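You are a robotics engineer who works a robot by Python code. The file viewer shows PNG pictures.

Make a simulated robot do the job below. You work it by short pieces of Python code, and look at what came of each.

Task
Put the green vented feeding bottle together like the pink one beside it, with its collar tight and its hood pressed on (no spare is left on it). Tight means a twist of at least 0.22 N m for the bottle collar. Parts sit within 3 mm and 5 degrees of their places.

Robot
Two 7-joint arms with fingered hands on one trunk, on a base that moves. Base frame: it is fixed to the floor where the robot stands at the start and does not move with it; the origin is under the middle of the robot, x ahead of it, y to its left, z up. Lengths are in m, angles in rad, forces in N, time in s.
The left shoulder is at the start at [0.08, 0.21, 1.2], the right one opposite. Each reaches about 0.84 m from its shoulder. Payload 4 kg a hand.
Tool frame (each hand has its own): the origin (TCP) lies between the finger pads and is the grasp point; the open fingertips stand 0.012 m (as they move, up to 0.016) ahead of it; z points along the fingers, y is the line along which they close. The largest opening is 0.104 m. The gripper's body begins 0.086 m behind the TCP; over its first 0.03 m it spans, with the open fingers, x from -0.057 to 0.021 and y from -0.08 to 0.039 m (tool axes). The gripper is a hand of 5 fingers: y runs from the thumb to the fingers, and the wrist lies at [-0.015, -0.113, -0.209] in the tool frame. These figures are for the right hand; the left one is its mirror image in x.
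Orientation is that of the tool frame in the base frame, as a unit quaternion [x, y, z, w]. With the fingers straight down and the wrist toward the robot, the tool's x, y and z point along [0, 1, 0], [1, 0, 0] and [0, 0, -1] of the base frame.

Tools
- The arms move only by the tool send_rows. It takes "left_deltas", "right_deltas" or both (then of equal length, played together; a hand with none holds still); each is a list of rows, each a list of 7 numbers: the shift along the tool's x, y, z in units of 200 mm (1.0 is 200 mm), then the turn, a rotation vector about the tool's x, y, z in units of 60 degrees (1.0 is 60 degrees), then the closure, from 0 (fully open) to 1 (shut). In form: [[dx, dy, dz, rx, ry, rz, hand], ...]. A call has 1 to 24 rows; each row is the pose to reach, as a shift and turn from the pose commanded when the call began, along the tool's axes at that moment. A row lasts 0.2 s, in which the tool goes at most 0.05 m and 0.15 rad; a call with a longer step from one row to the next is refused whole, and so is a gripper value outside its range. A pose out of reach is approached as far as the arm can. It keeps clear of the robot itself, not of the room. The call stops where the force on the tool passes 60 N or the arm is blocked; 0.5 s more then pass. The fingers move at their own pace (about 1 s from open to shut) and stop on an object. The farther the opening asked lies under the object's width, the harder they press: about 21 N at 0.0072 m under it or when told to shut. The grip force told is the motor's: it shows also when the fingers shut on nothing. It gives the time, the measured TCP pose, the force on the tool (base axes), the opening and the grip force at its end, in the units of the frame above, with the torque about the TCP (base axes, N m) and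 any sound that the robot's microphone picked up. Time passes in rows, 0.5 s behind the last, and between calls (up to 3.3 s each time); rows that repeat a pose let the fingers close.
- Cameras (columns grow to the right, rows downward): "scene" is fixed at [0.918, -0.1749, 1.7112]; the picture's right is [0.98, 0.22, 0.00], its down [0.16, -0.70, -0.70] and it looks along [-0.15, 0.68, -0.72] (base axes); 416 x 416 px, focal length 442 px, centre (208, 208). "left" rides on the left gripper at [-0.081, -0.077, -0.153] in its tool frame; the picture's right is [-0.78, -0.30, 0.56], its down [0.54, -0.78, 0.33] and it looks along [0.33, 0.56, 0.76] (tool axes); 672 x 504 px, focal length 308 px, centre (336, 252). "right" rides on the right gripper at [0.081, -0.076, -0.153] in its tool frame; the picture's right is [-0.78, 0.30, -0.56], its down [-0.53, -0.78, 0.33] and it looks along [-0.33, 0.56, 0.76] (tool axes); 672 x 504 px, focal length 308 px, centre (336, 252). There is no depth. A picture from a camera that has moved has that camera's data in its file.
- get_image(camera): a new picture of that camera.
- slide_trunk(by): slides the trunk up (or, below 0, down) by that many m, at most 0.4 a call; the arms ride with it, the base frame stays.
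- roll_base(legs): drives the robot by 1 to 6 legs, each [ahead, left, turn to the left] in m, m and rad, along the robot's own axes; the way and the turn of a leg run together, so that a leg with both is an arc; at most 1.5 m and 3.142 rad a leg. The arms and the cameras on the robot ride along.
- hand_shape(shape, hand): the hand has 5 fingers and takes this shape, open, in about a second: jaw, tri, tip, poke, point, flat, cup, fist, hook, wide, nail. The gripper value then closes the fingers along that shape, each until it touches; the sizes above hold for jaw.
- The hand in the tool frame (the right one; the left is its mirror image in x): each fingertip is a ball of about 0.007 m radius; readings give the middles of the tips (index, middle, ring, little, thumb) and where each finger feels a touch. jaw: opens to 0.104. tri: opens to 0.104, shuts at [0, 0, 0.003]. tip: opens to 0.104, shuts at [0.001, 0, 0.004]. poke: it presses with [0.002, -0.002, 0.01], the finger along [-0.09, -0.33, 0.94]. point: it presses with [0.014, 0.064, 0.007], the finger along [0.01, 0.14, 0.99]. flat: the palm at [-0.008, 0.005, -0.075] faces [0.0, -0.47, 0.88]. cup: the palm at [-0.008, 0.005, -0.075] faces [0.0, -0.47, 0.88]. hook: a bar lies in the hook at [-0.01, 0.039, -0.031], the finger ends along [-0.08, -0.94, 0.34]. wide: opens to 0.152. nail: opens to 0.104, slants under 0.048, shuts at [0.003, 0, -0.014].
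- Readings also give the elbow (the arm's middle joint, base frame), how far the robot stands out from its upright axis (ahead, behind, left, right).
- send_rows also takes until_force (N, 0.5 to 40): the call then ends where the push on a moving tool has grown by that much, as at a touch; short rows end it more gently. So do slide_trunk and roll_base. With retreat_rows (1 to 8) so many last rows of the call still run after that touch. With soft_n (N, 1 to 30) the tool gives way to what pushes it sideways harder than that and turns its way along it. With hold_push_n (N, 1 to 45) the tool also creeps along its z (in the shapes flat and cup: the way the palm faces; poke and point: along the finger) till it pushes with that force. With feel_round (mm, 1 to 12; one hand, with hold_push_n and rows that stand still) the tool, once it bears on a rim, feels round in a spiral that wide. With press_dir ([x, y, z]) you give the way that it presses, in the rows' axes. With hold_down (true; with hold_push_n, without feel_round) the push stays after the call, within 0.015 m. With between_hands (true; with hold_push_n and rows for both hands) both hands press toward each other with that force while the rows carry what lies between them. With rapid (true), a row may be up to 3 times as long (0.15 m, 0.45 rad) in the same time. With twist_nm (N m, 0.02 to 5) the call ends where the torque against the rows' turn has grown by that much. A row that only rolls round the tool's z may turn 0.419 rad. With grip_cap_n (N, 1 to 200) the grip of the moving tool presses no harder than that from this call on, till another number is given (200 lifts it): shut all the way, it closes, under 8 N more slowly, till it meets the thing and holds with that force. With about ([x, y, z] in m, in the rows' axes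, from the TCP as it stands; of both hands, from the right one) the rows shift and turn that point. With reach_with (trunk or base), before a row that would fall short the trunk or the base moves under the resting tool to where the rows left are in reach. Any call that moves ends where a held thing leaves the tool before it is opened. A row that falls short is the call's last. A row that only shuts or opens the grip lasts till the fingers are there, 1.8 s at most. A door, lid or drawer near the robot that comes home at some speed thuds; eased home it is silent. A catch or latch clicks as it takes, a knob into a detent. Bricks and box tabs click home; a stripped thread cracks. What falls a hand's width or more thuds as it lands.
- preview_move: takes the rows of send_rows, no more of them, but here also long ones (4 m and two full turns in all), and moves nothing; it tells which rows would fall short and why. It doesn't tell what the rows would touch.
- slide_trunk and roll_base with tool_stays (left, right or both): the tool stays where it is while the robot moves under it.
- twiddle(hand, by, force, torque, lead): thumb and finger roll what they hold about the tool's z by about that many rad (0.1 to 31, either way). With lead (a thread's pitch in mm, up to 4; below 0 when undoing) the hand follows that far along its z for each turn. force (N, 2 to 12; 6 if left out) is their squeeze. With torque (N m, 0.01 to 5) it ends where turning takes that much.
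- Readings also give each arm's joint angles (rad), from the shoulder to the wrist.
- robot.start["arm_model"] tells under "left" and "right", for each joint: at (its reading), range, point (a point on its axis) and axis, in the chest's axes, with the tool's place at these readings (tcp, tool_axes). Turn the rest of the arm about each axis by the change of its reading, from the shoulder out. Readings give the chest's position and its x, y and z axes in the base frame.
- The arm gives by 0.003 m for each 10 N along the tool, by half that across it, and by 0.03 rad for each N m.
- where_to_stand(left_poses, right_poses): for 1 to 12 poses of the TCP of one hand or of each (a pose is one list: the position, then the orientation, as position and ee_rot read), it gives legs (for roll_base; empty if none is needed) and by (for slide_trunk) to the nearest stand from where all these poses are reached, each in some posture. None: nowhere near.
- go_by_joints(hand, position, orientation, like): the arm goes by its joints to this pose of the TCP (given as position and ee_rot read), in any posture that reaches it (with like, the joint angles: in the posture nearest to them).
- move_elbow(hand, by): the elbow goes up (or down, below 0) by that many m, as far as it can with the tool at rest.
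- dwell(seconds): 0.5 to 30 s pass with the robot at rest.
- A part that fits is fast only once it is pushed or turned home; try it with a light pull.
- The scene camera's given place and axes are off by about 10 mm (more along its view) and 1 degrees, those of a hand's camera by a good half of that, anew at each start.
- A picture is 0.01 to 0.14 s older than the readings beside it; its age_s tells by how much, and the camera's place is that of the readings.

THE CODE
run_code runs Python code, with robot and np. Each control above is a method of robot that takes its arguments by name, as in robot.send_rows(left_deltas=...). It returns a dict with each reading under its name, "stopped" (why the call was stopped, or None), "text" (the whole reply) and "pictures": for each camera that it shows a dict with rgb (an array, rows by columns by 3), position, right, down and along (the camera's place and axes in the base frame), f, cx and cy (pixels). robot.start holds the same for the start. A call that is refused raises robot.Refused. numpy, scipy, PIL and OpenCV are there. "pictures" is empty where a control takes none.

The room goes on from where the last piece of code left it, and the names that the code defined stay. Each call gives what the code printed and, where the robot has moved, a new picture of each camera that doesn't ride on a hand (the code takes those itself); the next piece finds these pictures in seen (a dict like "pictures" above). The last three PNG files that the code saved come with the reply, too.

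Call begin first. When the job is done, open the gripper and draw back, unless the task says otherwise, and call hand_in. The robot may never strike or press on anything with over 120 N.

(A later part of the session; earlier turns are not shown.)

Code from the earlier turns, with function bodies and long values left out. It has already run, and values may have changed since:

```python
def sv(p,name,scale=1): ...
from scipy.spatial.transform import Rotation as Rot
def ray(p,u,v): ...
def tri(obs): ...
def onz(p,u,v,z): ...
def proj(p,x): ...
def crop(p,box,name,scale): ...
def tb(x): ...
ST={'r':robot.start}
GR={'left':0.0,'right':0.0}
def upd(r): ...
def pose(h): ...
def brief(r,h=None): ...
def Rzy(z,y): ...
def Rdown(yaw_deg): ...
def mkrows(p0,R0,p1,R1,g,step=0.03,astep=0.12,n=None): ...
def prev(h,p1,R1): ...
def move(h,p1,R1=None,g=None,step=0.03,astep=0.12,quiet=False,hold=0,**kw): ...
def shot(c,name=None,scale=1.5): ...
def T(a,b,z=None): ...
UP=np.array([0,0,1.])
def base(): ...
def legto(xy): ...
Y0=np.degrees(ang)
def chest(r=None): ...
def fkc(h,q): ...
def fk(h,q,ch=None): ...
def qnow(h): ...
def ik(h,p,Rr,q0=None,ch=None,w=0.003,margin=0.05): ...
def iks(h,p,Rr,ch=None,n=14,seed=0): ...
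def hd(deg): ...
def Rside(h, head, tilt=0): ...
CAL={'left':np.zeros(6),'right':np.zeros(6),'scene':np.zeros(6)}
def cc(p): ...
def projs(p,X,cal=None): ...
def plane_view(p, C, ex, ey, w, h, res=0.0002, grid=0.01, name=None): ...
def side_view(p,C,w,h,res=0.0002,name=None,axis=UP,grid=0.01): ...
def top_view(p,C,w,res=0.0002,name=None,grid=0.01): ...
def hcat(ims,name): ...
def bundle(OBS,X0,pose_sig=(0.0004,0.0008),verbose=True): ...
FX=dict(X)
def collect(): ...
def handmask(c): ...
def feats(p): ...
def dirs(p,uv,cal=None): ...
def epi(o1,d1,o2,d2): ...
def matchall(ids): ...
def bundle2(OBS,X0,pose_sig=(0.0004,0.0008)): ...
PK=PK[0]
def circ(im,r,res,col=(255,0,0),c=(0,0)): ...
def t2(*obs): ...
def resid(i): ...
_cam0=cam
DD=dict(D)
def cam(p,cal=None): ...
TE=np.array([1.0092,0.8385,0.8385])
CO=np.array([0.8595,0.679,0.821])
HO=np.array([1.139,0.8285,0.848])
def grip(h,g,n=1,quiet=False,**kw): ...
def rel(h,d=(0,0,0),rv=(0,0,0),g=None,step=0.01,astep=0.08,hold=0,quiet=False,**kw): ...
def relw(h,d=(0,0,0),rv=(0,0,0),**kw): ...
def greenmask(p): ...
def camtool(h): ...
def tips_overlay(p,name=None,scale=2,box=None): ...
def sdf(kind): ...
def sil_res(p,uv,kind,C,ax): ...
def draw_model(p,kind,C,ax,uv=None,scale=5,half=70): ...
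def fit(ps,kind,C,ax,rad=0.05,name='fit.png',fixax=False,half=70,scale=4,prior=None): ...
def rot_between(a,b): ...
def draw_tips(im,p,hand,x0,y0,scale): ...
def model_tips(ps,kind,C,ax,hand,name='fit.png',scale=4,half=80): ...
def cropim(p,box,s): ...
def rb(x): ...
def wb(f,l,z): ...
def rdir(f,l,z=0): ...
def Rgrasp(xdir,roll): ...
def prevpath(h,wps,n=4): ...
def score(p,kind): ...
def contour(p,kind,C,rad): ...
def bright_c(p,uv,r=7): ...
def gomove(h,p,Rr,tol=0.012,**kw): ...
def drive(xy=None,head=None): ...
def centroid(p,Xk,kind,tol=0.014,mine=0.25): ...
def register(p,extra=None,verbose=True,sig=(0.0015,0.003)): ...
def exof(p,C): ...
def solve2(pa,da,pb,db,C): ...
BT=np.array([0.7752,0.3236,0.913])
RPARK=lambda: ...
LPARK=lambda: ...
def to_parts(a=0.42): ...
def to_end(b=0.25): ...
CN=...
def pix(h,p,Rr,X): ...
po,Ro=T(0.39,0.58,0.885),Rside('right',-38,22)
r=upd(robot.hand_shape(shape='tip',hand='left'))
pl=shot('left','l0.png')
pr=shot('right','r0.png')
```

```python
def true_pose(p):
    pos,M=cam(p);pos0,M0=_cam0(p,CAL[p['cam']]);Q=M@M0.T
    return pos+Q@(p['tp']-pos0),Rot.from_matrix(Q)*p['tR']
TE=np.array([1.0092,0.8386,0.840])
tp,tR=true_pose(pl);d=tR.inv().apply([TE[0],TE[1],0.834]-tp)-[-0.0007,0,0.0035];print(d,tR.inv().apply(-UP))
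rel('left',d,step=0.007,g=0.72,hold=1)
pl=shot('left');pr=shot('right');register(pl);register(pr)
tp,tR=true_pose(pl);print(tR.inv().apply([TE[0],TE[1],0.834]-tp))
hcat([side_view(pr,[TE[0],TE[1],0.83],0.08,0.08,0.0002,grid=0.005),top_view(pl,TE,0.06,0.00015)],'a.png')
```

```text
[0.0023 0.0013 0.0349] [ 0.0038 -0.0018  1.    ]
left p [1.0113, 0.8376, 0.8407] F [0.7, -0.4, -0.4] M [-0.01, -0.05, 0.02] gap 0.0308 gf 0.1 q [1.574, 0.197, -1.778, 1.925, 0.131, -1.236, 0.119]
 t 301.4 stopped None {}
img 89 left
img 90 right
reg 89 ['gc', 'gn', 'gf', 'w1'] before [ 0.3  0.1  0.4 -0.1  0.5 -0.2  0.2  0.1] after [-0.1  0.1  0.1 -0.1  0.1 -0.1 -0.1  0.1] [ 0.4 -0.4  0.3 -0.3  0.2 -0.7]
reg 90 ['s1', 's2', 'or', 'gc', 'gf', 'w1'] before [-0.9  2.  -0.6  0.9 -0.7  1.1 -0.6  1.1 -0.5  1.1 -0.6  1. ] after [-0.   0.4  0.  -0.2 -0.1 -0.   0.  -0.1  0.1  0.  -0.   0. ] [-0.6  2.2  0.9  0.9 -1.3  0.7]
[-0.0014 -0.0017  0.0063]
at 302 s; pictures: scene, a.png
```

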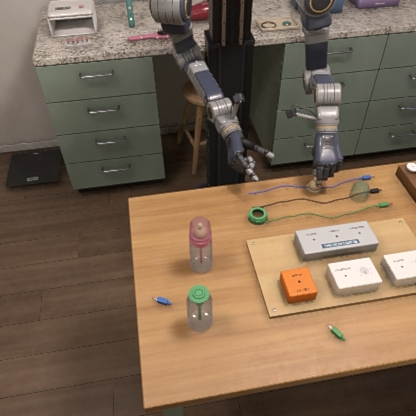

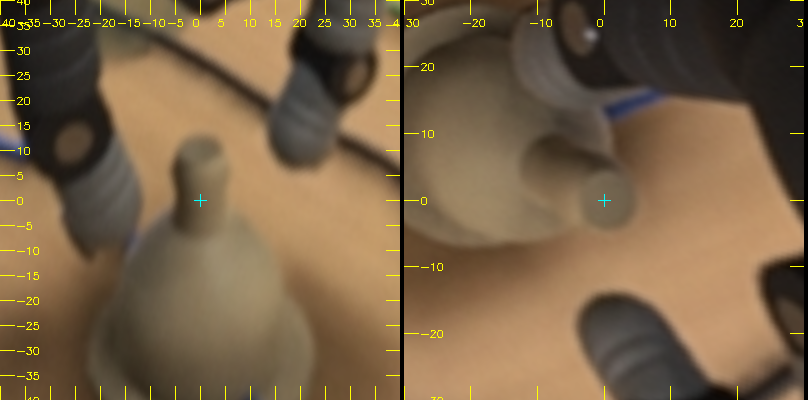

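```python
rel('left',[-0.0007,-0.001,0.003],step=0.003,hold=1)
r=grip('left',1.0,n=2,grip_cap_n=5)
p=shot('right');DD[p['id']]=DD[90];ims=[side_view(p,[TE[0],TE[1],0.83],0.07,0.10,0.0002,grid=0.005)]
relw('left',[0,0,0.015],step=0.005)
p=shot('right');DD[p['id']]=DD[90];ims.append(side_view(p,[TE[0],TE[1],0.845],0.07,0.10,0.0002,grid=0.005))
r=upd(robot.dwell(seconds=3));brief(r,'left')
p=shot('right');DD[p['id']]=DD[90];ims.append(side_view(p,[TE[0],TE[1],0.845],0.07,0.10,0.0002,grid=0.005))
ims.append(cropim(shot('left'),(280,240,440,400),2.5))
hcat(ims,'a.png')
```

```text
left p [1.0095, 0.8392, 0.8374] F [0.2, 0.0, -0.2] M [0.0, 0.02, -0.01] gap 0.0308 gf 0.1 q [1.583, 0.239, -1.819, 1.923, 0.143, -1.218, 0.164]
 t 304.3 stopped None {}
left p [1.0093, 0.8392, 0.8373] F [-0.5, -0.3, 0.3] M [-0.03, 0.0, -0.03] gap 0.0077 gf 4.7 q [1.583, 0.239, -1.819, 1.923, 0.143, -1.218, 0.162]
 t 306.0 stopped None {'left_touch': [[-0.0016, 0.0044, 0.0047], None, None, None, [-0.001, -0.008, 0.0024]]}
  tips [[-0.0011, 0.0079, 0.0043], [0.0086, -0.0039, -0.0515], [0.0249, -0.0068, -0.0588], [0.0357, -0.0084, -0.0651], [0.0, -0.0148, 0.0034]]
img 91 right
left p [1.0091, 0.8396, 0.8528] F [-0.5, -0.3, 0.0] M [0.02, 0.03, -0.01] gap 0.0069 gf 5.5 q [1.51, 0.204, -1.714, 1.957, 0.136, -1.279, 0.129]
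 t 307.2 stopped None {'left_touch': [[-0.0006, 0.0036, 0.0035], None, None, None, [0.0002, -0.008, 0.0038]]}
img 92 right
left p [1.0092, 0.8396, 0.8528] F [0.1, -0.5, -0.2] M [-0.02, 0.02, -0.01] gap 0.0069 gf 5.2 q [1.51, 0.204, -1.714, 1.957, 0.136, -1.279, 0.129]
 t 310.4 stopped None {'left_touch': [[-0.0014, 0.0037, 0.0042], None, None, None, [0.0, -0.0082, 0.0027]]}
img 93 right
img 94 left
at 310 s; pictures: scene, a.png
```

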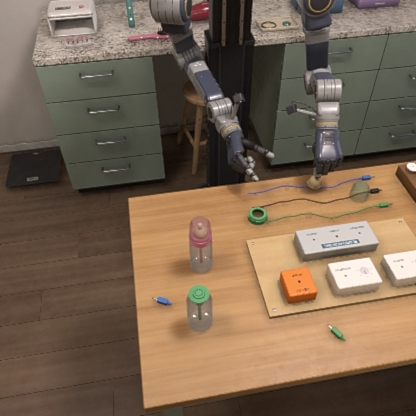

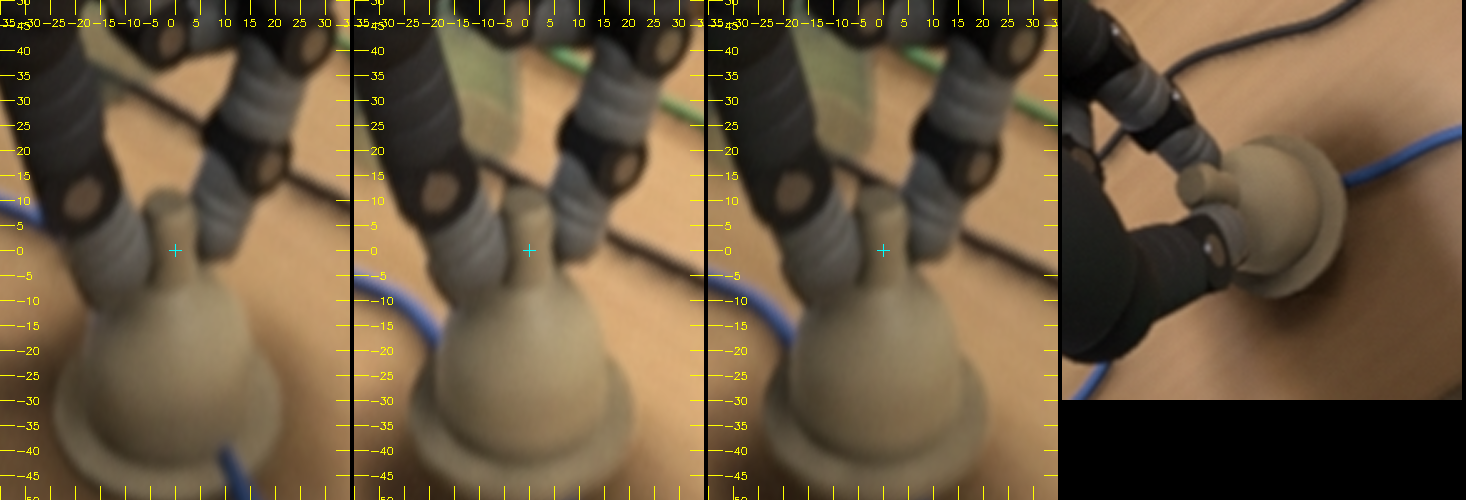

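```python
relw('left',[0,0,0.08],step=0.015)
r=upd(robot.slide_trunk(by=0.07,tool_stays='right'));print(r['chest position'],r['stopped'])
gomove('left',T(0.58,0.55,1.10),pose('left')[1],step=0.02)
p=shot('right','r0.png');tp,tR=pose('left');side_view(p,tp-[0,0,0.02],0.08,0.08,0.00015,name='a.png',grid=0.005)
ims=[cropim(shot('left'),(280,240,440,400),2.5)]
gomove('right',*RPARK())
to_end()
brief(ST['r']);ims.append(cropim(shot('left'),(280,240,440,400),2.5));hcat(ims,'b.png')
```

```text
left p [1.0094, 0.8371, 0.9329] F [-0.4, -0.2, -0.4] M [0.0, -0.02, -0.01] gap 0.0069 gf 4.7 q [1.012, 0.421, -1.269, 2.098, 0.274, -1.559, 0.304]
 t 314.2 stopped None {'left_touch': [[-0.0009, 0.0033, 0.0042], None, None, None, [-0.0004, -0.0083, 0.0021]]}
[0.6986, 1.1844, 1.3042] None
left p [1.0418, 0.8488, 1.0992] F [-0.4, 0.3, -0.6] M [-0.01, 0.01, -0.01] gap 0.0066 gf 4.2 q [0.862, 0.763, -0.942, 2.154, 0.623, -1.826, 0.403]
 t 317.7 stopped None {'left_touch': [[-0.0017, 0.0042, 0.0032], None, None, None, [-0.0013, -0.0066, 0.0037]]}
 err mm [-0.  -1.4 -0.8] deg 0.0
img 95 right
img 96 left
right p [0.6442, 0.7824, 1.0696] F [-0.2, -0.5, 0.3] M [-0.02, 0.0, -0.01] gap 0.0927 gf 0.1 q [-0.429, -0.986, 0.419, 2.41, 0.129, -0.246, 1.534]
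 t 321.0 stopped None {'left_touch': [[-0.0012, 0.0043, 0.0039], None, None, None, [0.0001, -0.0072, 0.0032]]}
 err mm [-1.3  1.3 -0.4] deg 0.42
drive None [-0.4211  0.9949] -90.4 t 325.7 None
drive None [-0.4266  0.749 ] 0.2 t 331.4 None
drive None [-0.4098  0.2387] 0.3 t 334.6 None
left p [0.575, 0.5366, 1.1] F [0.1, 0.4, 0.4] M [0.01, 0.03, 0.01] gap 0.0061 gf 5.1 q [0.86, 0.766, -0.941, 2.152, 0.623, -1.826, 0.403]
right p [0.6527, 0.1403, 1.0692] F [0.1, -0.1, -1.1] M [0.0, 0.0, -0.06] gap 0.0927 gf 0.0 q [-0.429, -0.986, 0.421, 2.41, 0.131, -0.248, 1.534]
 t 334.6 stopped None {'left_touch': [[-0.001, 0.0038, 0.0045], None, None, None, [-0.0012, -0.0077, 0.0033]]}
img 97 left
at 335 s; pictures: scene, r0.png, a.png, b.png
```

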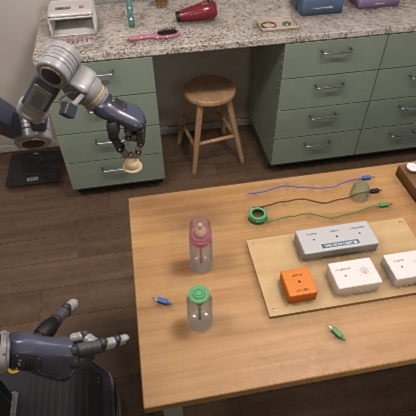

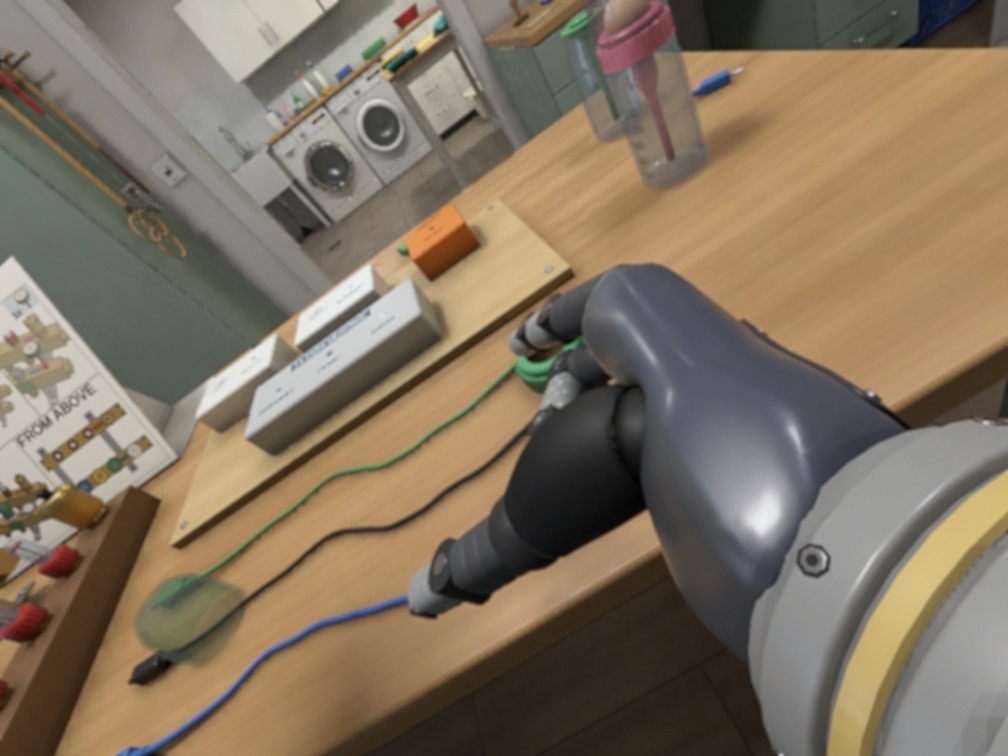

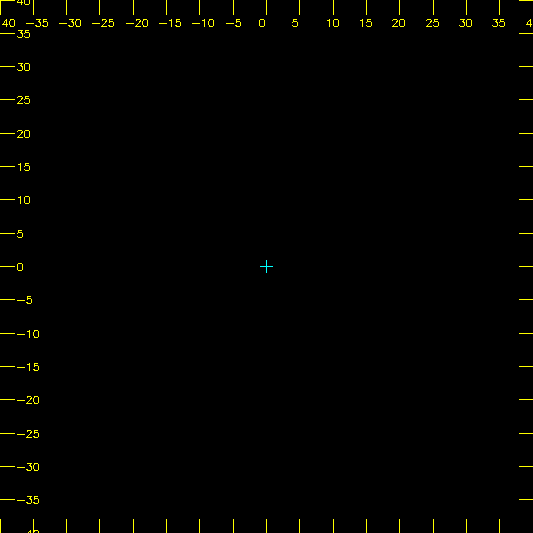

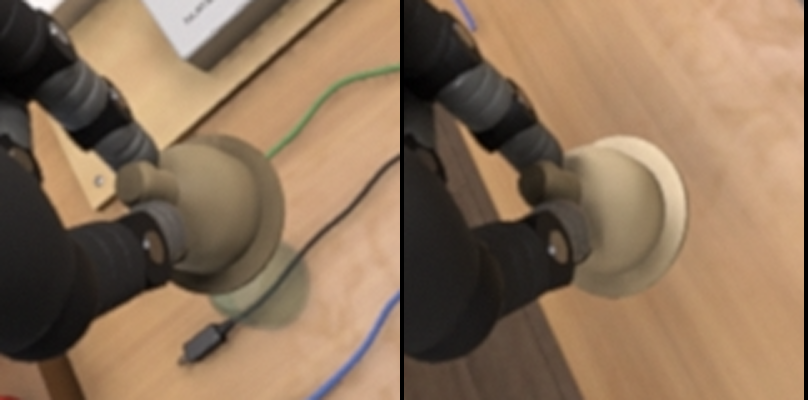

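```python
po,Ro=np.array([BT[0],BT[1],0.875])-0.10*hd(90)+0.02*hd(0),Rside('right',90,5)
print(pix('right',po,Ro,BT),pix('right',po,Ro,BT+[0,0,0.06]))
W=[(po+[0,0,0.1]-0.03*hd(90),Ro),(po,Ro)]
if prevpath('right',W):
    for p,Rr in W: gomove('right',p,Rr)
RL=Rdown(Y0-45)
W=[(T(0.06,0.25,1.06),RL),(np.array([BT[0],BT[1],0.98]),RL)]
if prevpath('left',W):
    for p,Rr in W: gomove('left',p,Rr,step=0.02)
pl=shot('left','l0.png');pr=shot('right','r0.png');register(pl);register(pr)
hcat([side_view(p,BT+[0,0,0.025],0.08,0.12,0.0002,grid=0.005) for p in (pl,pr)],'a.png')
```

```text
(array([313., 491.]), np.float64(0.232)) (array([195., 430.]), np.float64(0.208))
every row is in reach
right p [0.8433, 0.2078, 0.9766] F [0.6, -0.4, 0.0] M [0.04, 0.02, -0.01] gap 0.0927 gf 0.0 q [0.192, 0.545, 0.672, 0.846, 1.159, -1.599, -0.326]
 t 340.4 stopped None {'left_touch': [[-0.0005, 0.0043, 0.0042], None, None, None, [0.0007, -0.0072, 0.0028]]}
 err mm [-0.5 -3.6  1.6] deg 0.35
right p [0.8329, 0.2406, 0.8761] F [0.8, 0.4, 0.3] M [0.0, 0.04, -0.03] gap 0.0927 gf 0.1 q [0.318, 0.641, 0.646, 0.295, 1.1, -1.443, -0.726]
 t 342.2 stopped None {'left_touch': [[-0.0007, 0.0043, 0.0044], None, None, None, [-0.0004, -0.0085, 0.0032]]}
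 err mm [0.7 1.5 1.1] deg 0.38
every row is in reach
left p [0.678, 0.3717, 1.0597] F [0.0, -0.7, -0.3] M [-0.01, 0.01, 0.01] gap 0.0075 gf 4.8 q [0.41, 0.867, -1.049, 1.808, 0.754, -1.485, 0.182]
 t 344.8 stopped None {'left_touch': [[-0.0012, 0.0043, 0.0038], None, None, None, [-0.0003, -0.0073, 0.0031]]}
 err mm [ 0.1 -1.1 -0.3] deg 0.26
left p [0.7779, 0.3237, 0.9802] F [0.6, -0.3, -0.6] M [0.0, 0.02, 0.0] gap 0.0075 gf 5.0 q [0.11, 0.901, -1.04, 1.312, 0.681, -1.15, 0.136]
 t 346.7 stopped None {'left_touch': [[-0.0008, 0.0042, 0.0029], None, None, None, [0.0003, -0.0075, 0.0027]]}
 err mm [2.7 0.1 0.2] deg 0.38
img 98 left
img 99 right
reg 98 ['s1'] before [ 0.3 -0.7] after [ 0. -0.] [ 0.1 -0.3  0.2  0.7  0.3  0. ]
reg 99 ['s1', 'or'] before [-0.1 -0.1 -0.1 -0.1] after [ 0. -0. -0.  0.] [-0.1 -0.1  0.1  0.2 -0.2  0.1]
at 347 s; pictures: scene, l0.png, r0.png, a.png
```

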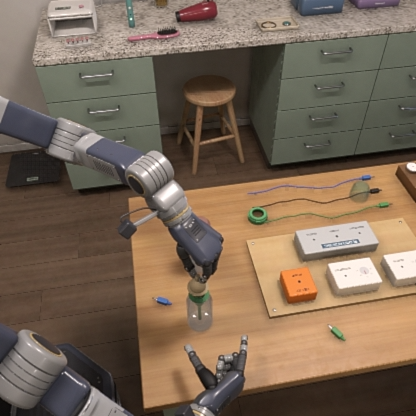

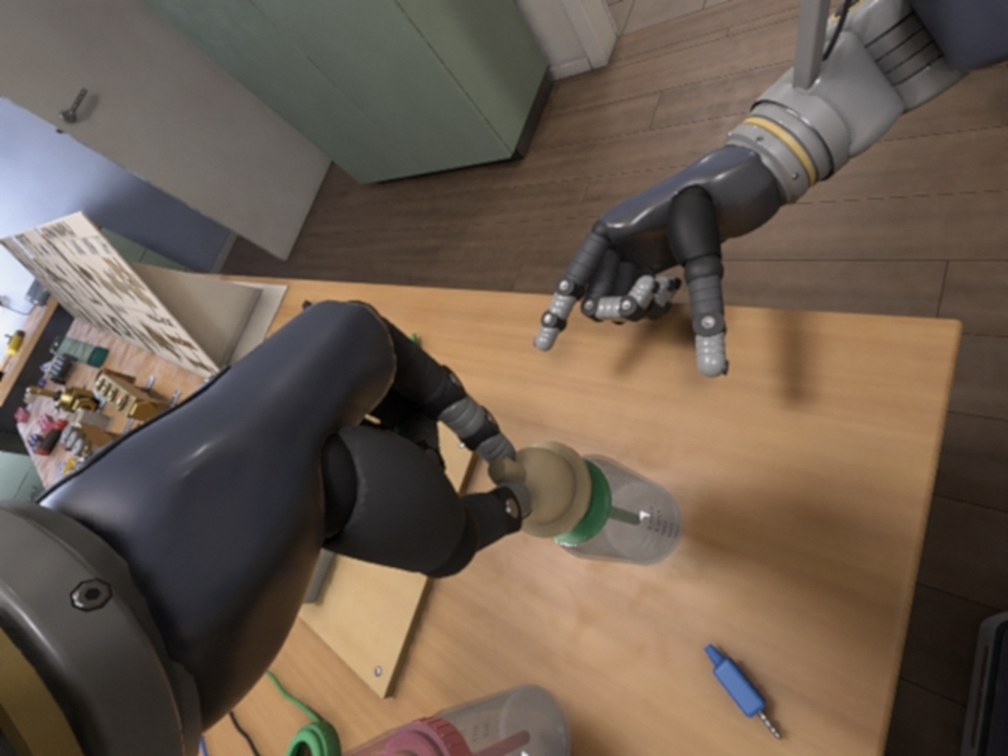

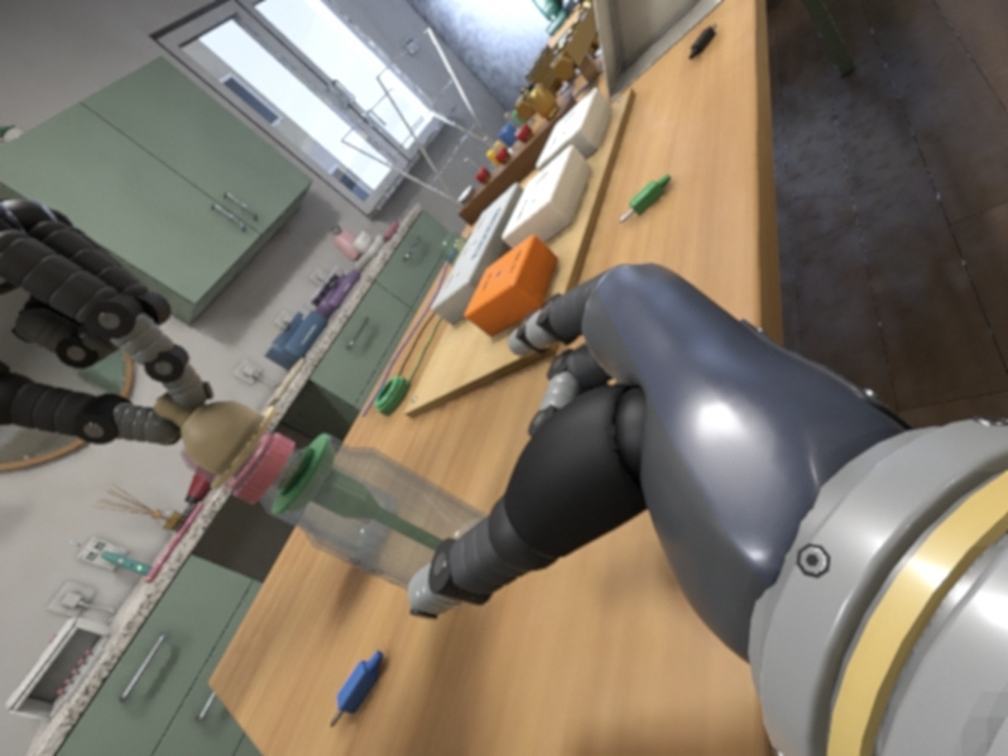

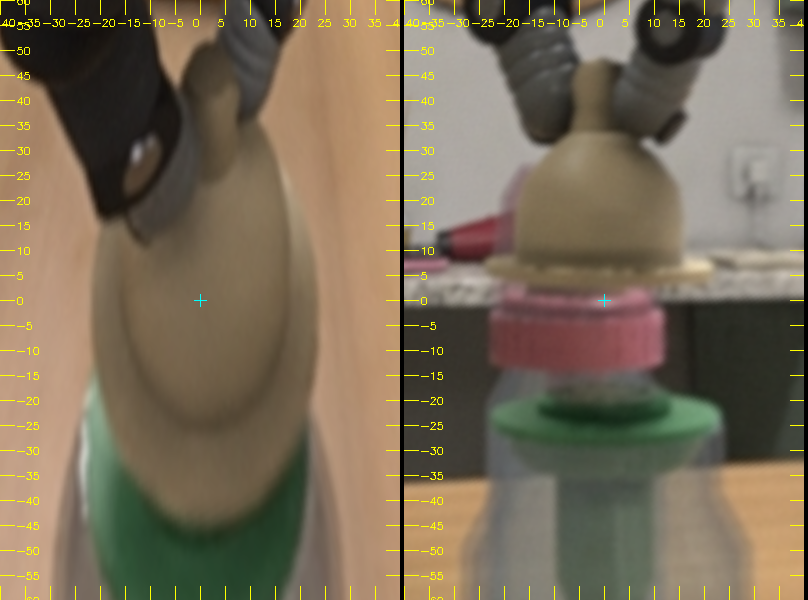

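```python
relw('left',solve2(pl,-1.6,pr,0.9,BT)+[0,0,-0.022],step=0.005,hold=1)
pl=shot('left');pr=shot('right');register(pl);DD[pr['id']]=DD[99]
hcat([side_view(pr,BT+[0,0,0.005],0.07,0.07,0.00014,grid=0.005),top_view(pl,BT+[0,0,0.009],0.07,0.00014,grid=0.005),side_view(pl,BT+[0,0,0.0],0.07,0.14,0.0002,grid=0.005)],'a.png')
```

```text
left p [0.7767, 0.3262, 0.9575] F [-0.9, 0.2, -0.6] M [0.01, -0.02, -0.02] gap 0.0075 gf 4.7 q [0.12, 0.855, -1.052, 1.286, 0.658, -1.096, 0.112]
 t 351.3 stopped None {'left_touch': [[-0.0007, 0.0043, 0.0039], None, None, None, [0.0001, -0.0075, 0.0031]]}
img 100 left
img 101 right
reg 100 ['s1', 's2'] before [ 1.  -0.4  0.9 -0.7] after [ 0.   0.1  0.  -0.1] [ 0.9 -0.8 -0.7  0.5  0.8 -0.9]
at 351 s; pictures: scene, a.png
```

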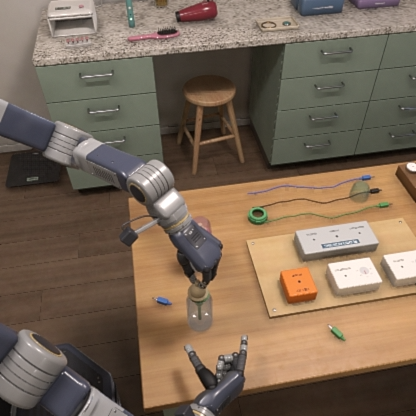

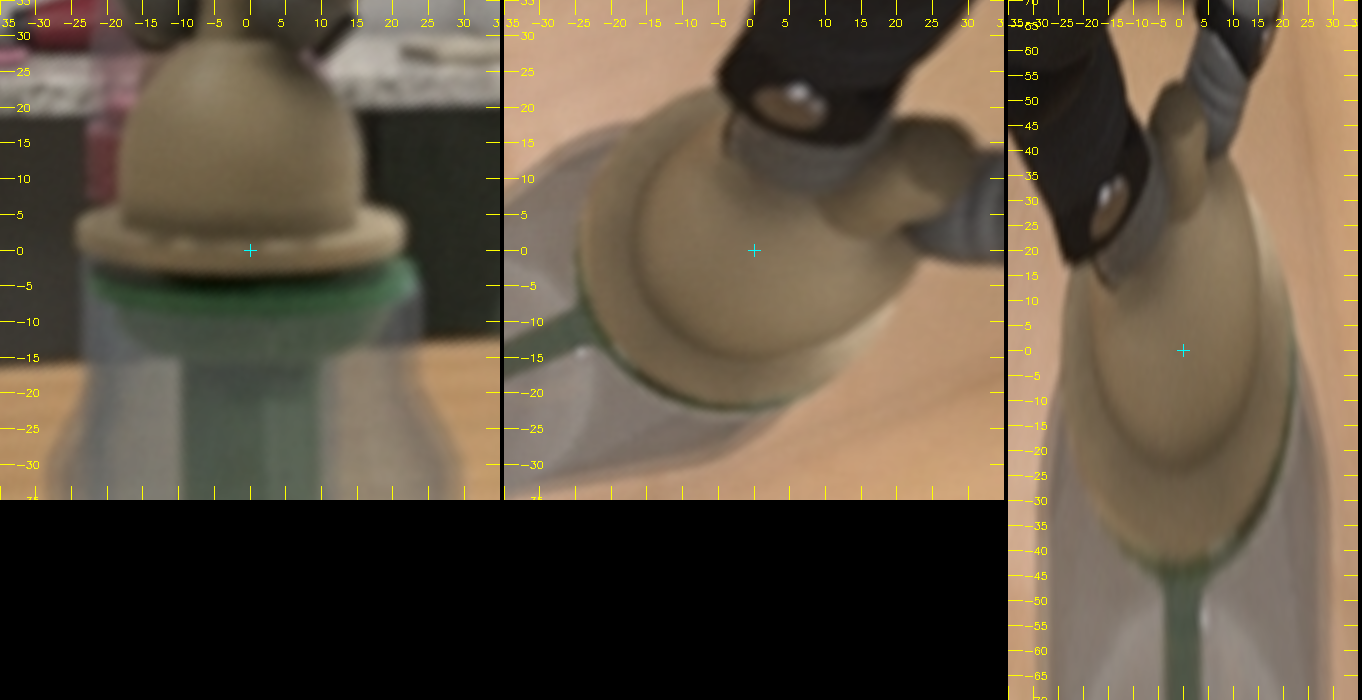

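```python
relw('left',solve2(pl,1.2,pr,1.5,BT)+[0,0,-0.001],step=0.003,hold=1)
r=relw('left',[0,0,-0.005],step=0.0007,until_force=2.0)
pl=shot('left');pr=shot('right');register(pl);DD[pr['id']]=DD[99]
hcat([side_view(pr,BT+[0,0,0.01],0.07,0.09,0.00014,grid=0.005),side_view(pl,BT+[0,0,0.0],0.07,0.14,0.0002,grid=0.005)],'a.png')
```

```text
left p [0.7769, 0.3253, 0.957] F [0.9, 1.5, -0.6] M [0.03, 0.03, 0.0] gap 0.0075 gf 5.2 q [0.115, 0.857, -1.051, 1.279, 0.66, -1.093, 0.11]
 t 353.9 stopped None {'left_touch': [[-0.0015, 0.0041, 0.0041], None, None, None, [0.0002, -0.0067, 0.0025]]}
left p [0.7784, 0.3269, 0.9541] F [0.0, 0.1, 0.1] M [-0.02, -0.04, 0.03] gap 0.0075 gf 5.2 q [0.115, 0.853, -1.051, 1.272, 0.66, -1.086, 0.105]
 t 356.0 stopped stopped in row 8 (left hand): the force on the tool changed by as much as was asked; the commanded pose now lies on the row's line, as far along as the tool got {'left_touch': [[-0.0012, 0.0033, 0.0038], None, None, None, [0.0, -0.0071, 0.0032]]}
img 102 left
img 103 right
reg 102 ['s1', 's2'] before [-0.3  0.5 -0.1  0.4] after [-0. -0.  0.  0.] [-0.1  0.3 -0.1 -0.7 -0.1  0.5]
at 356 s; pictures: scene, a.png
```

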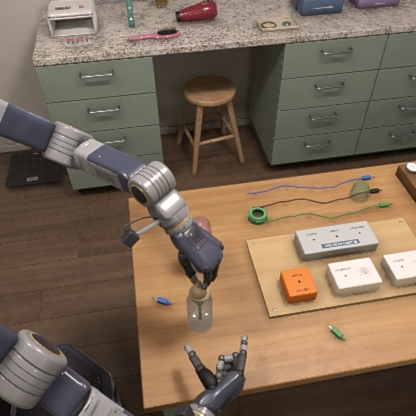

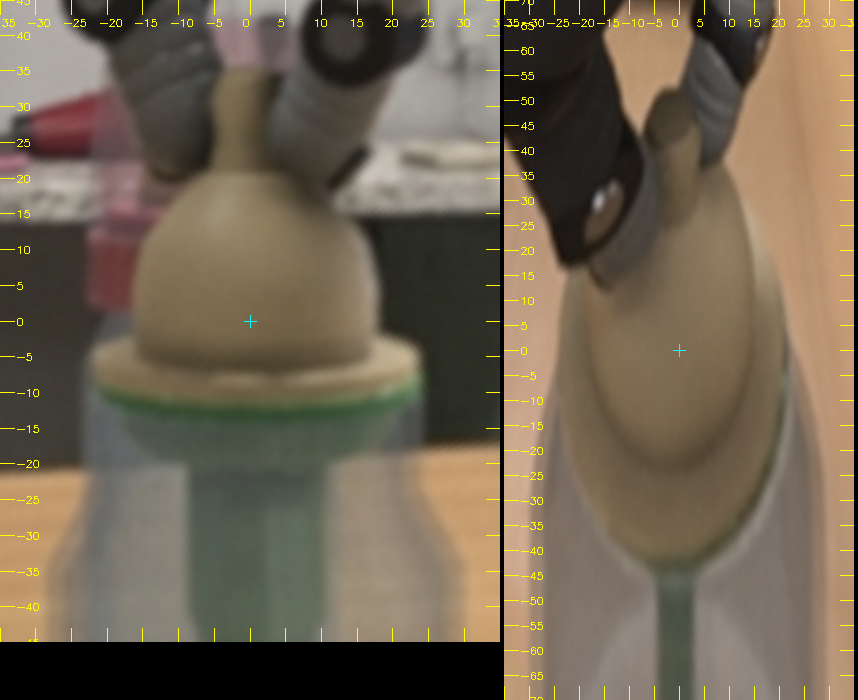

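```python
relw('left',solve2(pl,0.8,pr,0.0,BT)+[0,0,0.0002],step=0.003,hold=1)
grip('left',0.8,quiet=True);grip('left',0.62,quiet=True)
relw('left',[0,0,0.04],step=0.008)
pl=shot('left');pr=shot('right');register(pl);DD[pr['id']]=DD[99]
hcat([side_view(pr,BT+[0,0,0.01],0.07,0.09,0.00014,grid=0.005),side_view(pl,BT+[0,0,0.0],0.07,0.14,0.0002,grid=0.005)],'a.png')
```

```text
left p [0.7786, 0.3264, 0.9545] F [0.0, -0.6, -0.5] M [0.03, 0.0, -0.01] gap 0.0075 gf 5.2 q [0.113, 0.853, -1.051, 1.272, 0.66, -1.086, 0.105]
 t 358.7 stopped None {'left_touch': [[-0.0008, 0.0043, 0.0033], None, None, None, [0.0004, -0.0066, 0.0023]]}
left p [0.7783, 0.3252, 0.9936] F [-0.3, 0.7, -0.3] M [0.02, 0.01, -0.01] gap 0.0375 gf 0.0 q [0.108, 0.913, -1.014, 1.328, 0.688, -1.183, 0.129]
 t 362.4 stopped None {}
img 104 left
img 105 right
reg 104 ['s1', 's2', 's3'] before [ 0.6 -0.5  0.6 -1.  -1.4  0.7] after [-0.1 -0.1  0.3 -0.1 -0.2  0.3] [ 3.1 -2.1 -0.2 -1.3 -6.6 -3.1]
at 363 s; pictures: scene, a.png
```

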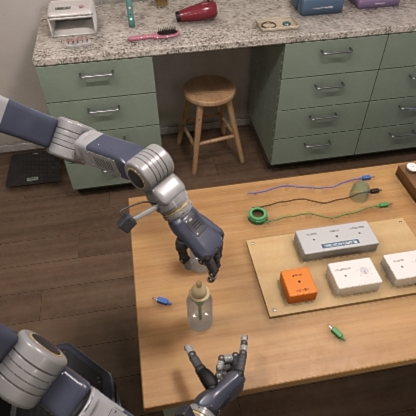

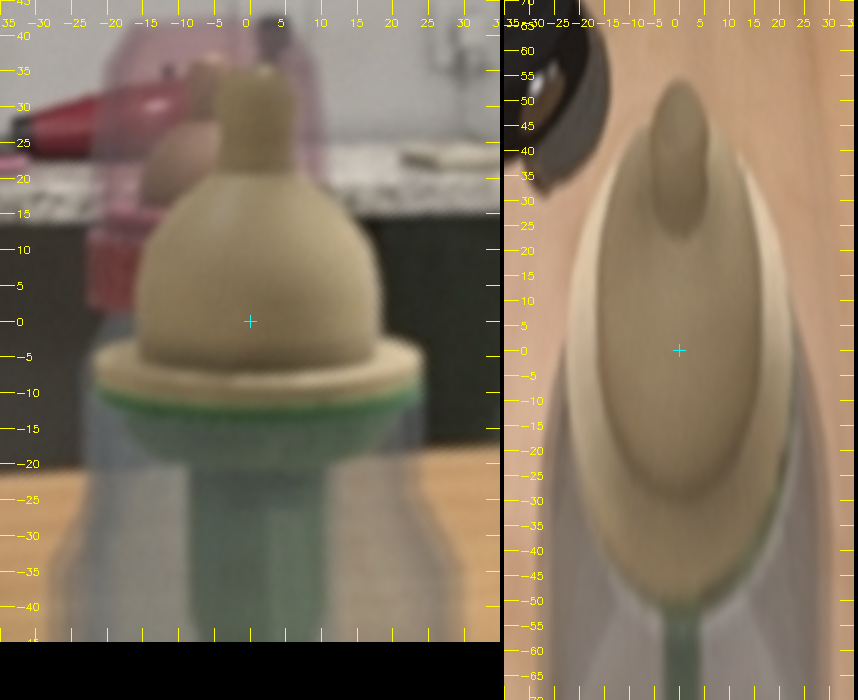

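```python
relw('left',[0,0,0.06],step=0.02)
gomove('left',*LPARK(),g=0.0)
relw('right',[0,0,0.08]-0.03*hd(90),step=0.02)
gomove('right',*RPARK())
r=upd(robot.hand_shape(shape='tri',hand='left'))
print(r['stands out'])
to_parts(0.24)
r=upd(robot.slide_trunk(by=-0.07));print(r['chest position'])
po,Ro=T(0.19,0.52,0.885),Rside('right',-45,22)
print(pix('right',po,Ro,CO))
pl=shot('left','l0.png');register(pl)
hcat([top_view(pl,CO,0.08,0.0002)],'a.png')
```

```text
left p [0.7775, 0.3266, 1.0528] F [-0.2, -0.6, -0.4] M [0.0, -0.01, 0.0] gap 0.0375 gf 0.1 q [0.098, 1.025, -0.972, 1.381, 0.754, -1.309, 0.169]
 t 365.8 stopped None {}
left p [0.5318, 0.5407, 1.0724] F [0.4, 0.2, 0.0] M [-0.02, -0.01, 0.0] gap 0.0974 gf 0.1 q [1.133, 0.569, -0.984, 2.234, 0.737, -1.777, 0.021]
 t 368.6 stopped None {}
 err mm [1.  0.8 2.4] deg 0.47
right p [0.8451, 0.2123, 0.9555] F [-0.3, -0.5, 0.0] M [-0.02, -0.05, 0.0] gap 0.0927 gf 0.0 q [0.209, 0.557, 0.665, 0.761, 1.141, -1.573, -0.384]
 t 370.2 stopped None {}
right p [0.6569, 0.1395, 1.0686] F [-0.1, 0.6, -0.5] M [0.0, -0.02, -0.01] gap 0.0927 gf 0.1 q [0.093, -0.806, 0.267, 2.405, 0.916, -0.527, 0.518]
 t 373.0 stopped None {}
 err mm [-1.5  1.8 -1.4] deg 0.1
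[0.478, 0.27, 0.424, 0.312]
drive None [-0.434   0.7485] -90.7 t 380.8 None
drive None [-0.4213  0.9979] -90.8 t 382.5 None
drive None [0.2371 0.9981] -90.9 t 386.5 None
[0.5546, 1.1309, 1.235]
(array([317., 622.]), np.float64(0.272))
img 106 left
reg 106 ['s1', 's2', 'or'] before [-0.8 -1.2 -0.6 -1.1 -0.9 -1.5] after [-0.   0.   0.1  0.1 -0.1 -0.2] [-0.7 -1.1 -0.3  1.6 -1.4  0.7]
at 388 s; pictures: scene, l0.png, a.png
```

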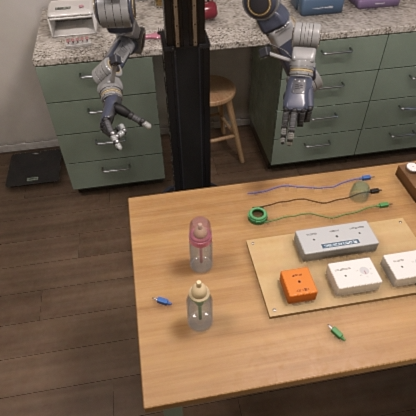

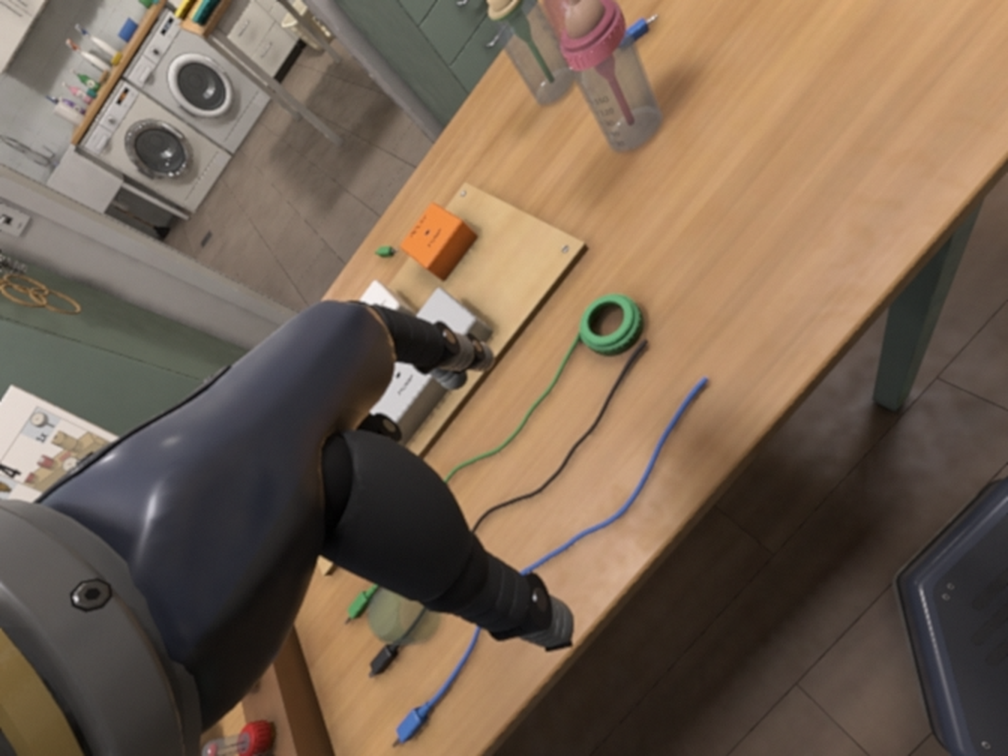

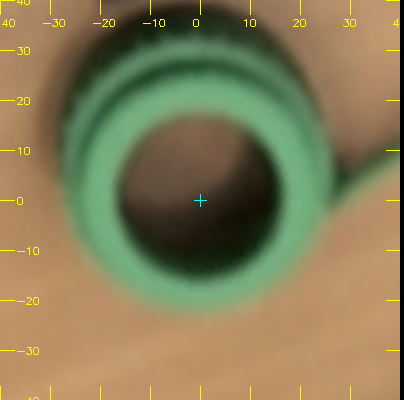

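```python
CO=np.array([0.8595,0.6798,0.821])
po,Ro=T(0.19,0.53,0.885),Rside('right',-48,22)
if prevpath('right',[(po+[0,0,0.06],Ro),(po,Ro)]):
    gomove('right',po+[0,0,0.06],Ro,g=0.0);gomove('right',po,Ro)
gomove('left',[CO[0],CO[1],0.85],Rdown(Y0-90-10),g=0.25,step=0.02)
upd(robot.dwell(seconds=1))
pl=shot('left','l0.png');pr=shot('right','r0.png');register(pl);register(pr)
hcat([side_view(pr,[CO[0],CO[1],0.82],0.11,0.10,0.0002,grid=0.005),top_view(pl,CO,0.07,0.0002),top_view(pr,CO,0.07,0.0002)],'a.png')
```

```text
every row is in reach
right p [0.6906, 0.6802, 0.942] F [-0.8, -0.6, -0.6] M [-0.02, -0.05, 0.02] gap 0.0927 gf 0.0 q [0.593, -0.466, -0.843, 1.95, -0.635, -0.368, 1.637]
 t 393.1 stopped None {}
 err mm [ 0.8 -1.1 -3. ] deg 0.19
right p [0.6889, 0.6793, 0.8873] F [0.9, -0.9, 0.1] M [0.03, -0.02, -0.02] gap 0.0927 gf 0.0 q [0.585, -0.469, -0.766, 1.784, -0.817, -0.202, 1.848]
 t 395.1 stopped None {}
 err mm [-0.9 -2.   2.3] deg 0.36
left p [0.8591, 0.6789, 0.8484] F [-0.5, 0.1, 0.1] M [0.0, 0.01, -0.01] gap 0.0781 gf 0.0 q [0.628, 0.517, -1.115, 1.599, 0.229, -1.21, 0.405]
 t 398.5 stopped None {}
 err mm [-0.4 -0.9 -1.6] deg 0.47
img 107 left
img 108 right
reg 107 ['s1', 's2', 'w1'] before [-0.7 -0.1 -0.4 -0.1 -0.5 -0.2] after [-0.  0.  0.  0. -0. -0.] [-0.5 -0.1  0.1  0.1 -0.4  0.5]
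reg 108 ['s1', 'or', 'gf'] before [0.8 1.4 0.6 0.9 1.3 0.9] after [ 0.1  0.1 -0.1 -0.1  0.  -0. ] [0.4 1.8 0.4 0.4 0.8 0. ]
at 400 s; pictures: scene, l0.png, r0.png, a.png
```

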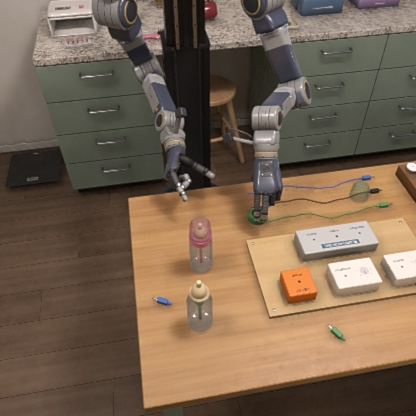

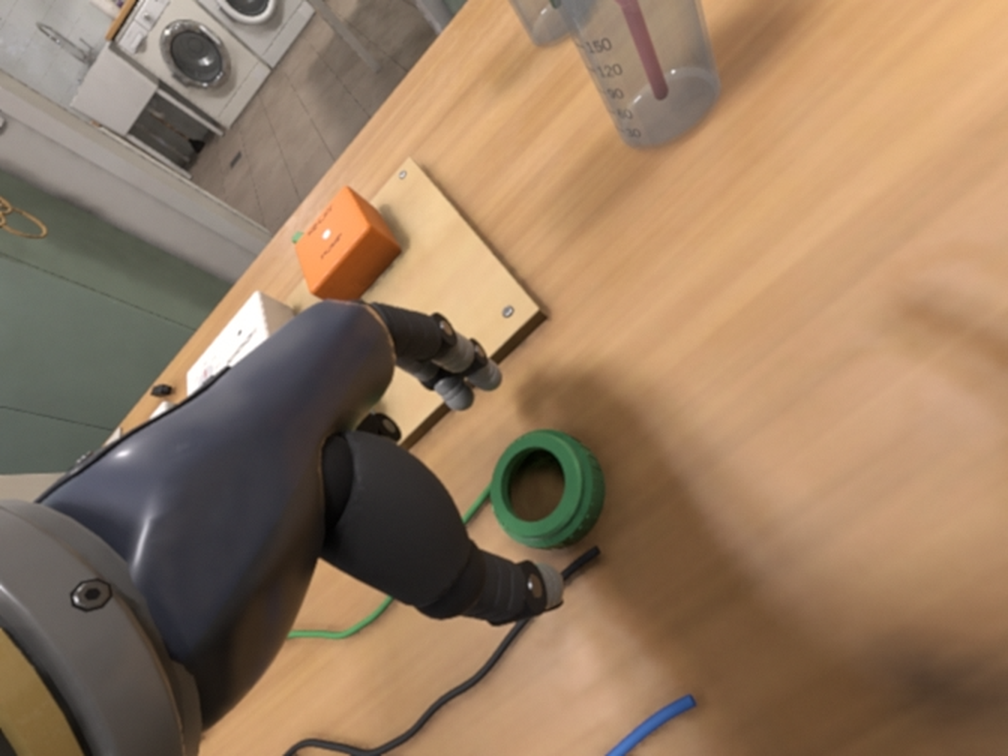

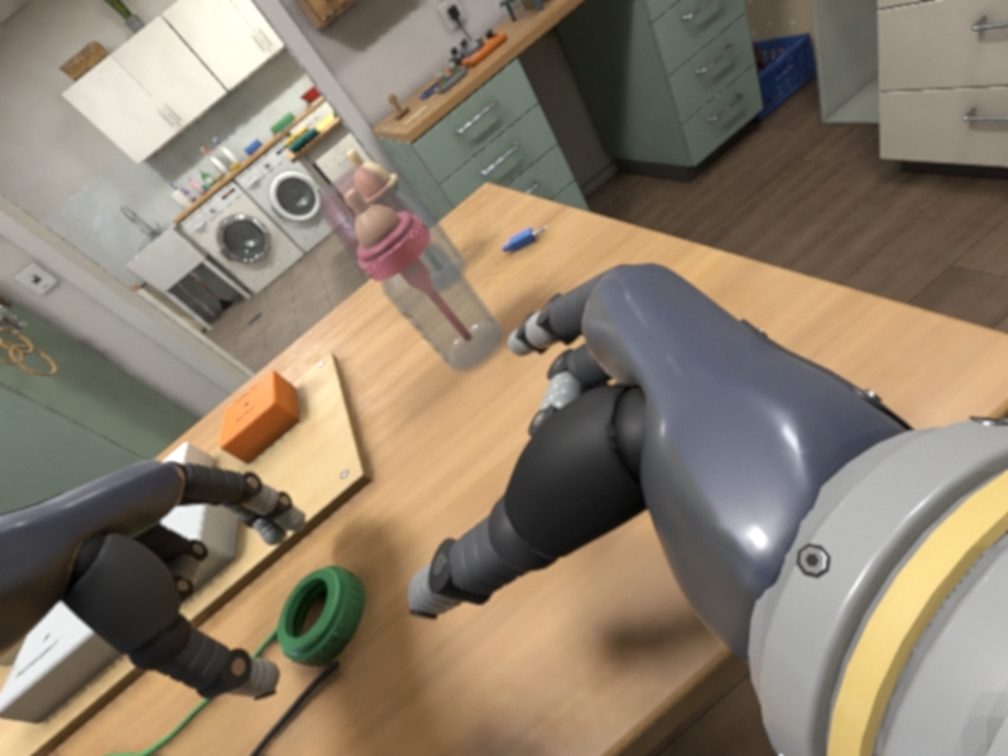

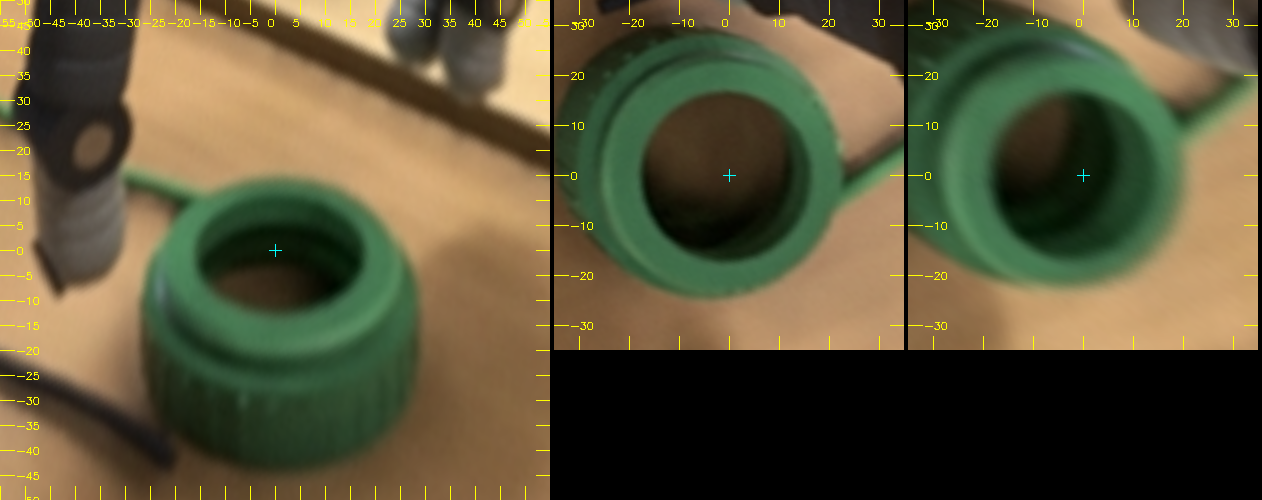

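```python
CO=np.array([0.859,0.6796,0.820])
tp,tR=true_pose(pl);d=tR.inv().apply([CO[0],CO[1],0.8087]-tp)-[0,-0.0005,0.0035];print(d,tR.inv().apply(-UP))
rv=rot_between(np.array([0,0,1.]),tR.inv().apply(-UP)).as_rotvec()
rel('left',d,rv=rv,step=0.005,until_force=4,hold=1)
pl=shot('left');pr=shot('right');register(pl);DD[pr['id']]=DD[108]
tp,tR=true_pose(pl);print(tR.inv().apply([CO[0],CO[1],0.8087]-tp),tR.inv().apply(-UP))
hcat([side_view(pr,[CO[0],CO[1],0.81],0.12,0.09,0.0002,grid=0.005),top_view(pl,CO,0.07,0.0002)],'a.png')
```

```text
[-0.0005 -0.0006  0.0364] [ 0.0021 -0.0059  1.    ]
left p [0.8562, 0.6776, 0.8134] F [-0.5, -0.2, 0.7] M [0.02, 0.01, 0.02] gap 0.0781 gf 0.1 q [0.628, 0.471, -1.129, 1.518, 0.188, -1.122, 0.396]
 t 404.5 stopped None {}
img 109 left
img 110 right
reg 109 ['s1', 's2', 'w1'] before [ 1.2 -1.8  0.6 -1.4  0.5 -1.4] after [ 0.1 -0.  -0.   0.  -0.  -0. ] [ 1.1 -1.1 -0.3  0.9 -0.5  0.2]
[ 0.0047 -0.0019  0.0048] [-0.0031  0.0068  1.    ]
at 405 s; pictures: scene, a.png
```

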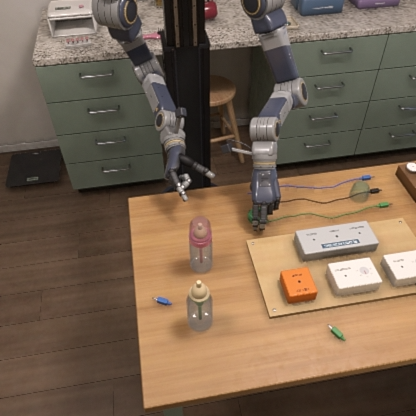

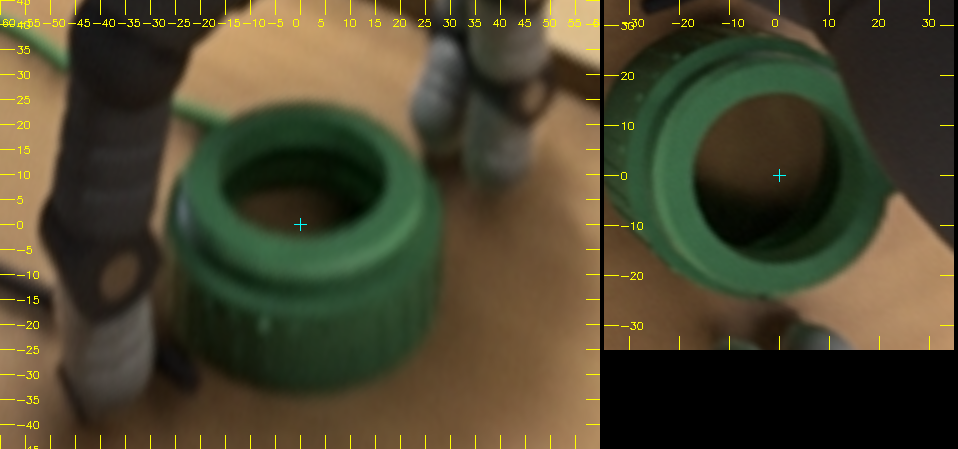

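```python
rel('left',[0.004,-0.001,0.001],step=0.003,hold=1)
pl=shot('left');register(pl)
tp,tR=true_pose(pl);e=tR.inv().apply([CO[0],CO[1],0.8087]-tp);print(e,tR.inv().apply(-UP))
if np.hypot(e[0],e[1]+0.0005)<0.0025:
    r=grip('left',1.0,n=2,grip_cap_n=10)
pl=shot('left');pr=shot('right');register(pl);DD[pr['id']]=DD[108]
hcat([side_view(pr,[CO[0],CO[1],0.81],0.12,0.09,0.0002,grid=0.005),top_view(pl,CO,0.07,0.0002)],'a.png')
```

```text
left p [0.8625, 0.6815, 0.8127] F [0.3, -0.8, -0.3] M [0.02, -0.01, -0.02] gap 0.0781 gf 0.0 q [0.654, 0.471, -1.148, 1.52, 0.197, -1.114, 0.387]
 t 407.3 stopped None {}
img 111 left
reg 111 ['s1', 's2', 'w1'] before [ 0.9  0.3  0.5 -0.1  0.7 -0.3] after [ 0.   0.1 -0.1 -0.   0.  -0.1] [ 0.7  0.4  0.3  1.2 -0.3  1. ]
[-0.0036  0.0013  0.0033] [-0.0033  0.007   1.    ]
img 112 left
img 113 right
reg 112 ['s1', 's2', 'w1'] before [ 0.9  0.2  0.6 -0.1  0.6 -0.3] after [ 0.   0.1 -0.1  0.   0.  -0.1] [ 0.6  0.4  0.3  1.  -0.3  1.1]
at 408 s; pictures: scene, a.png
```

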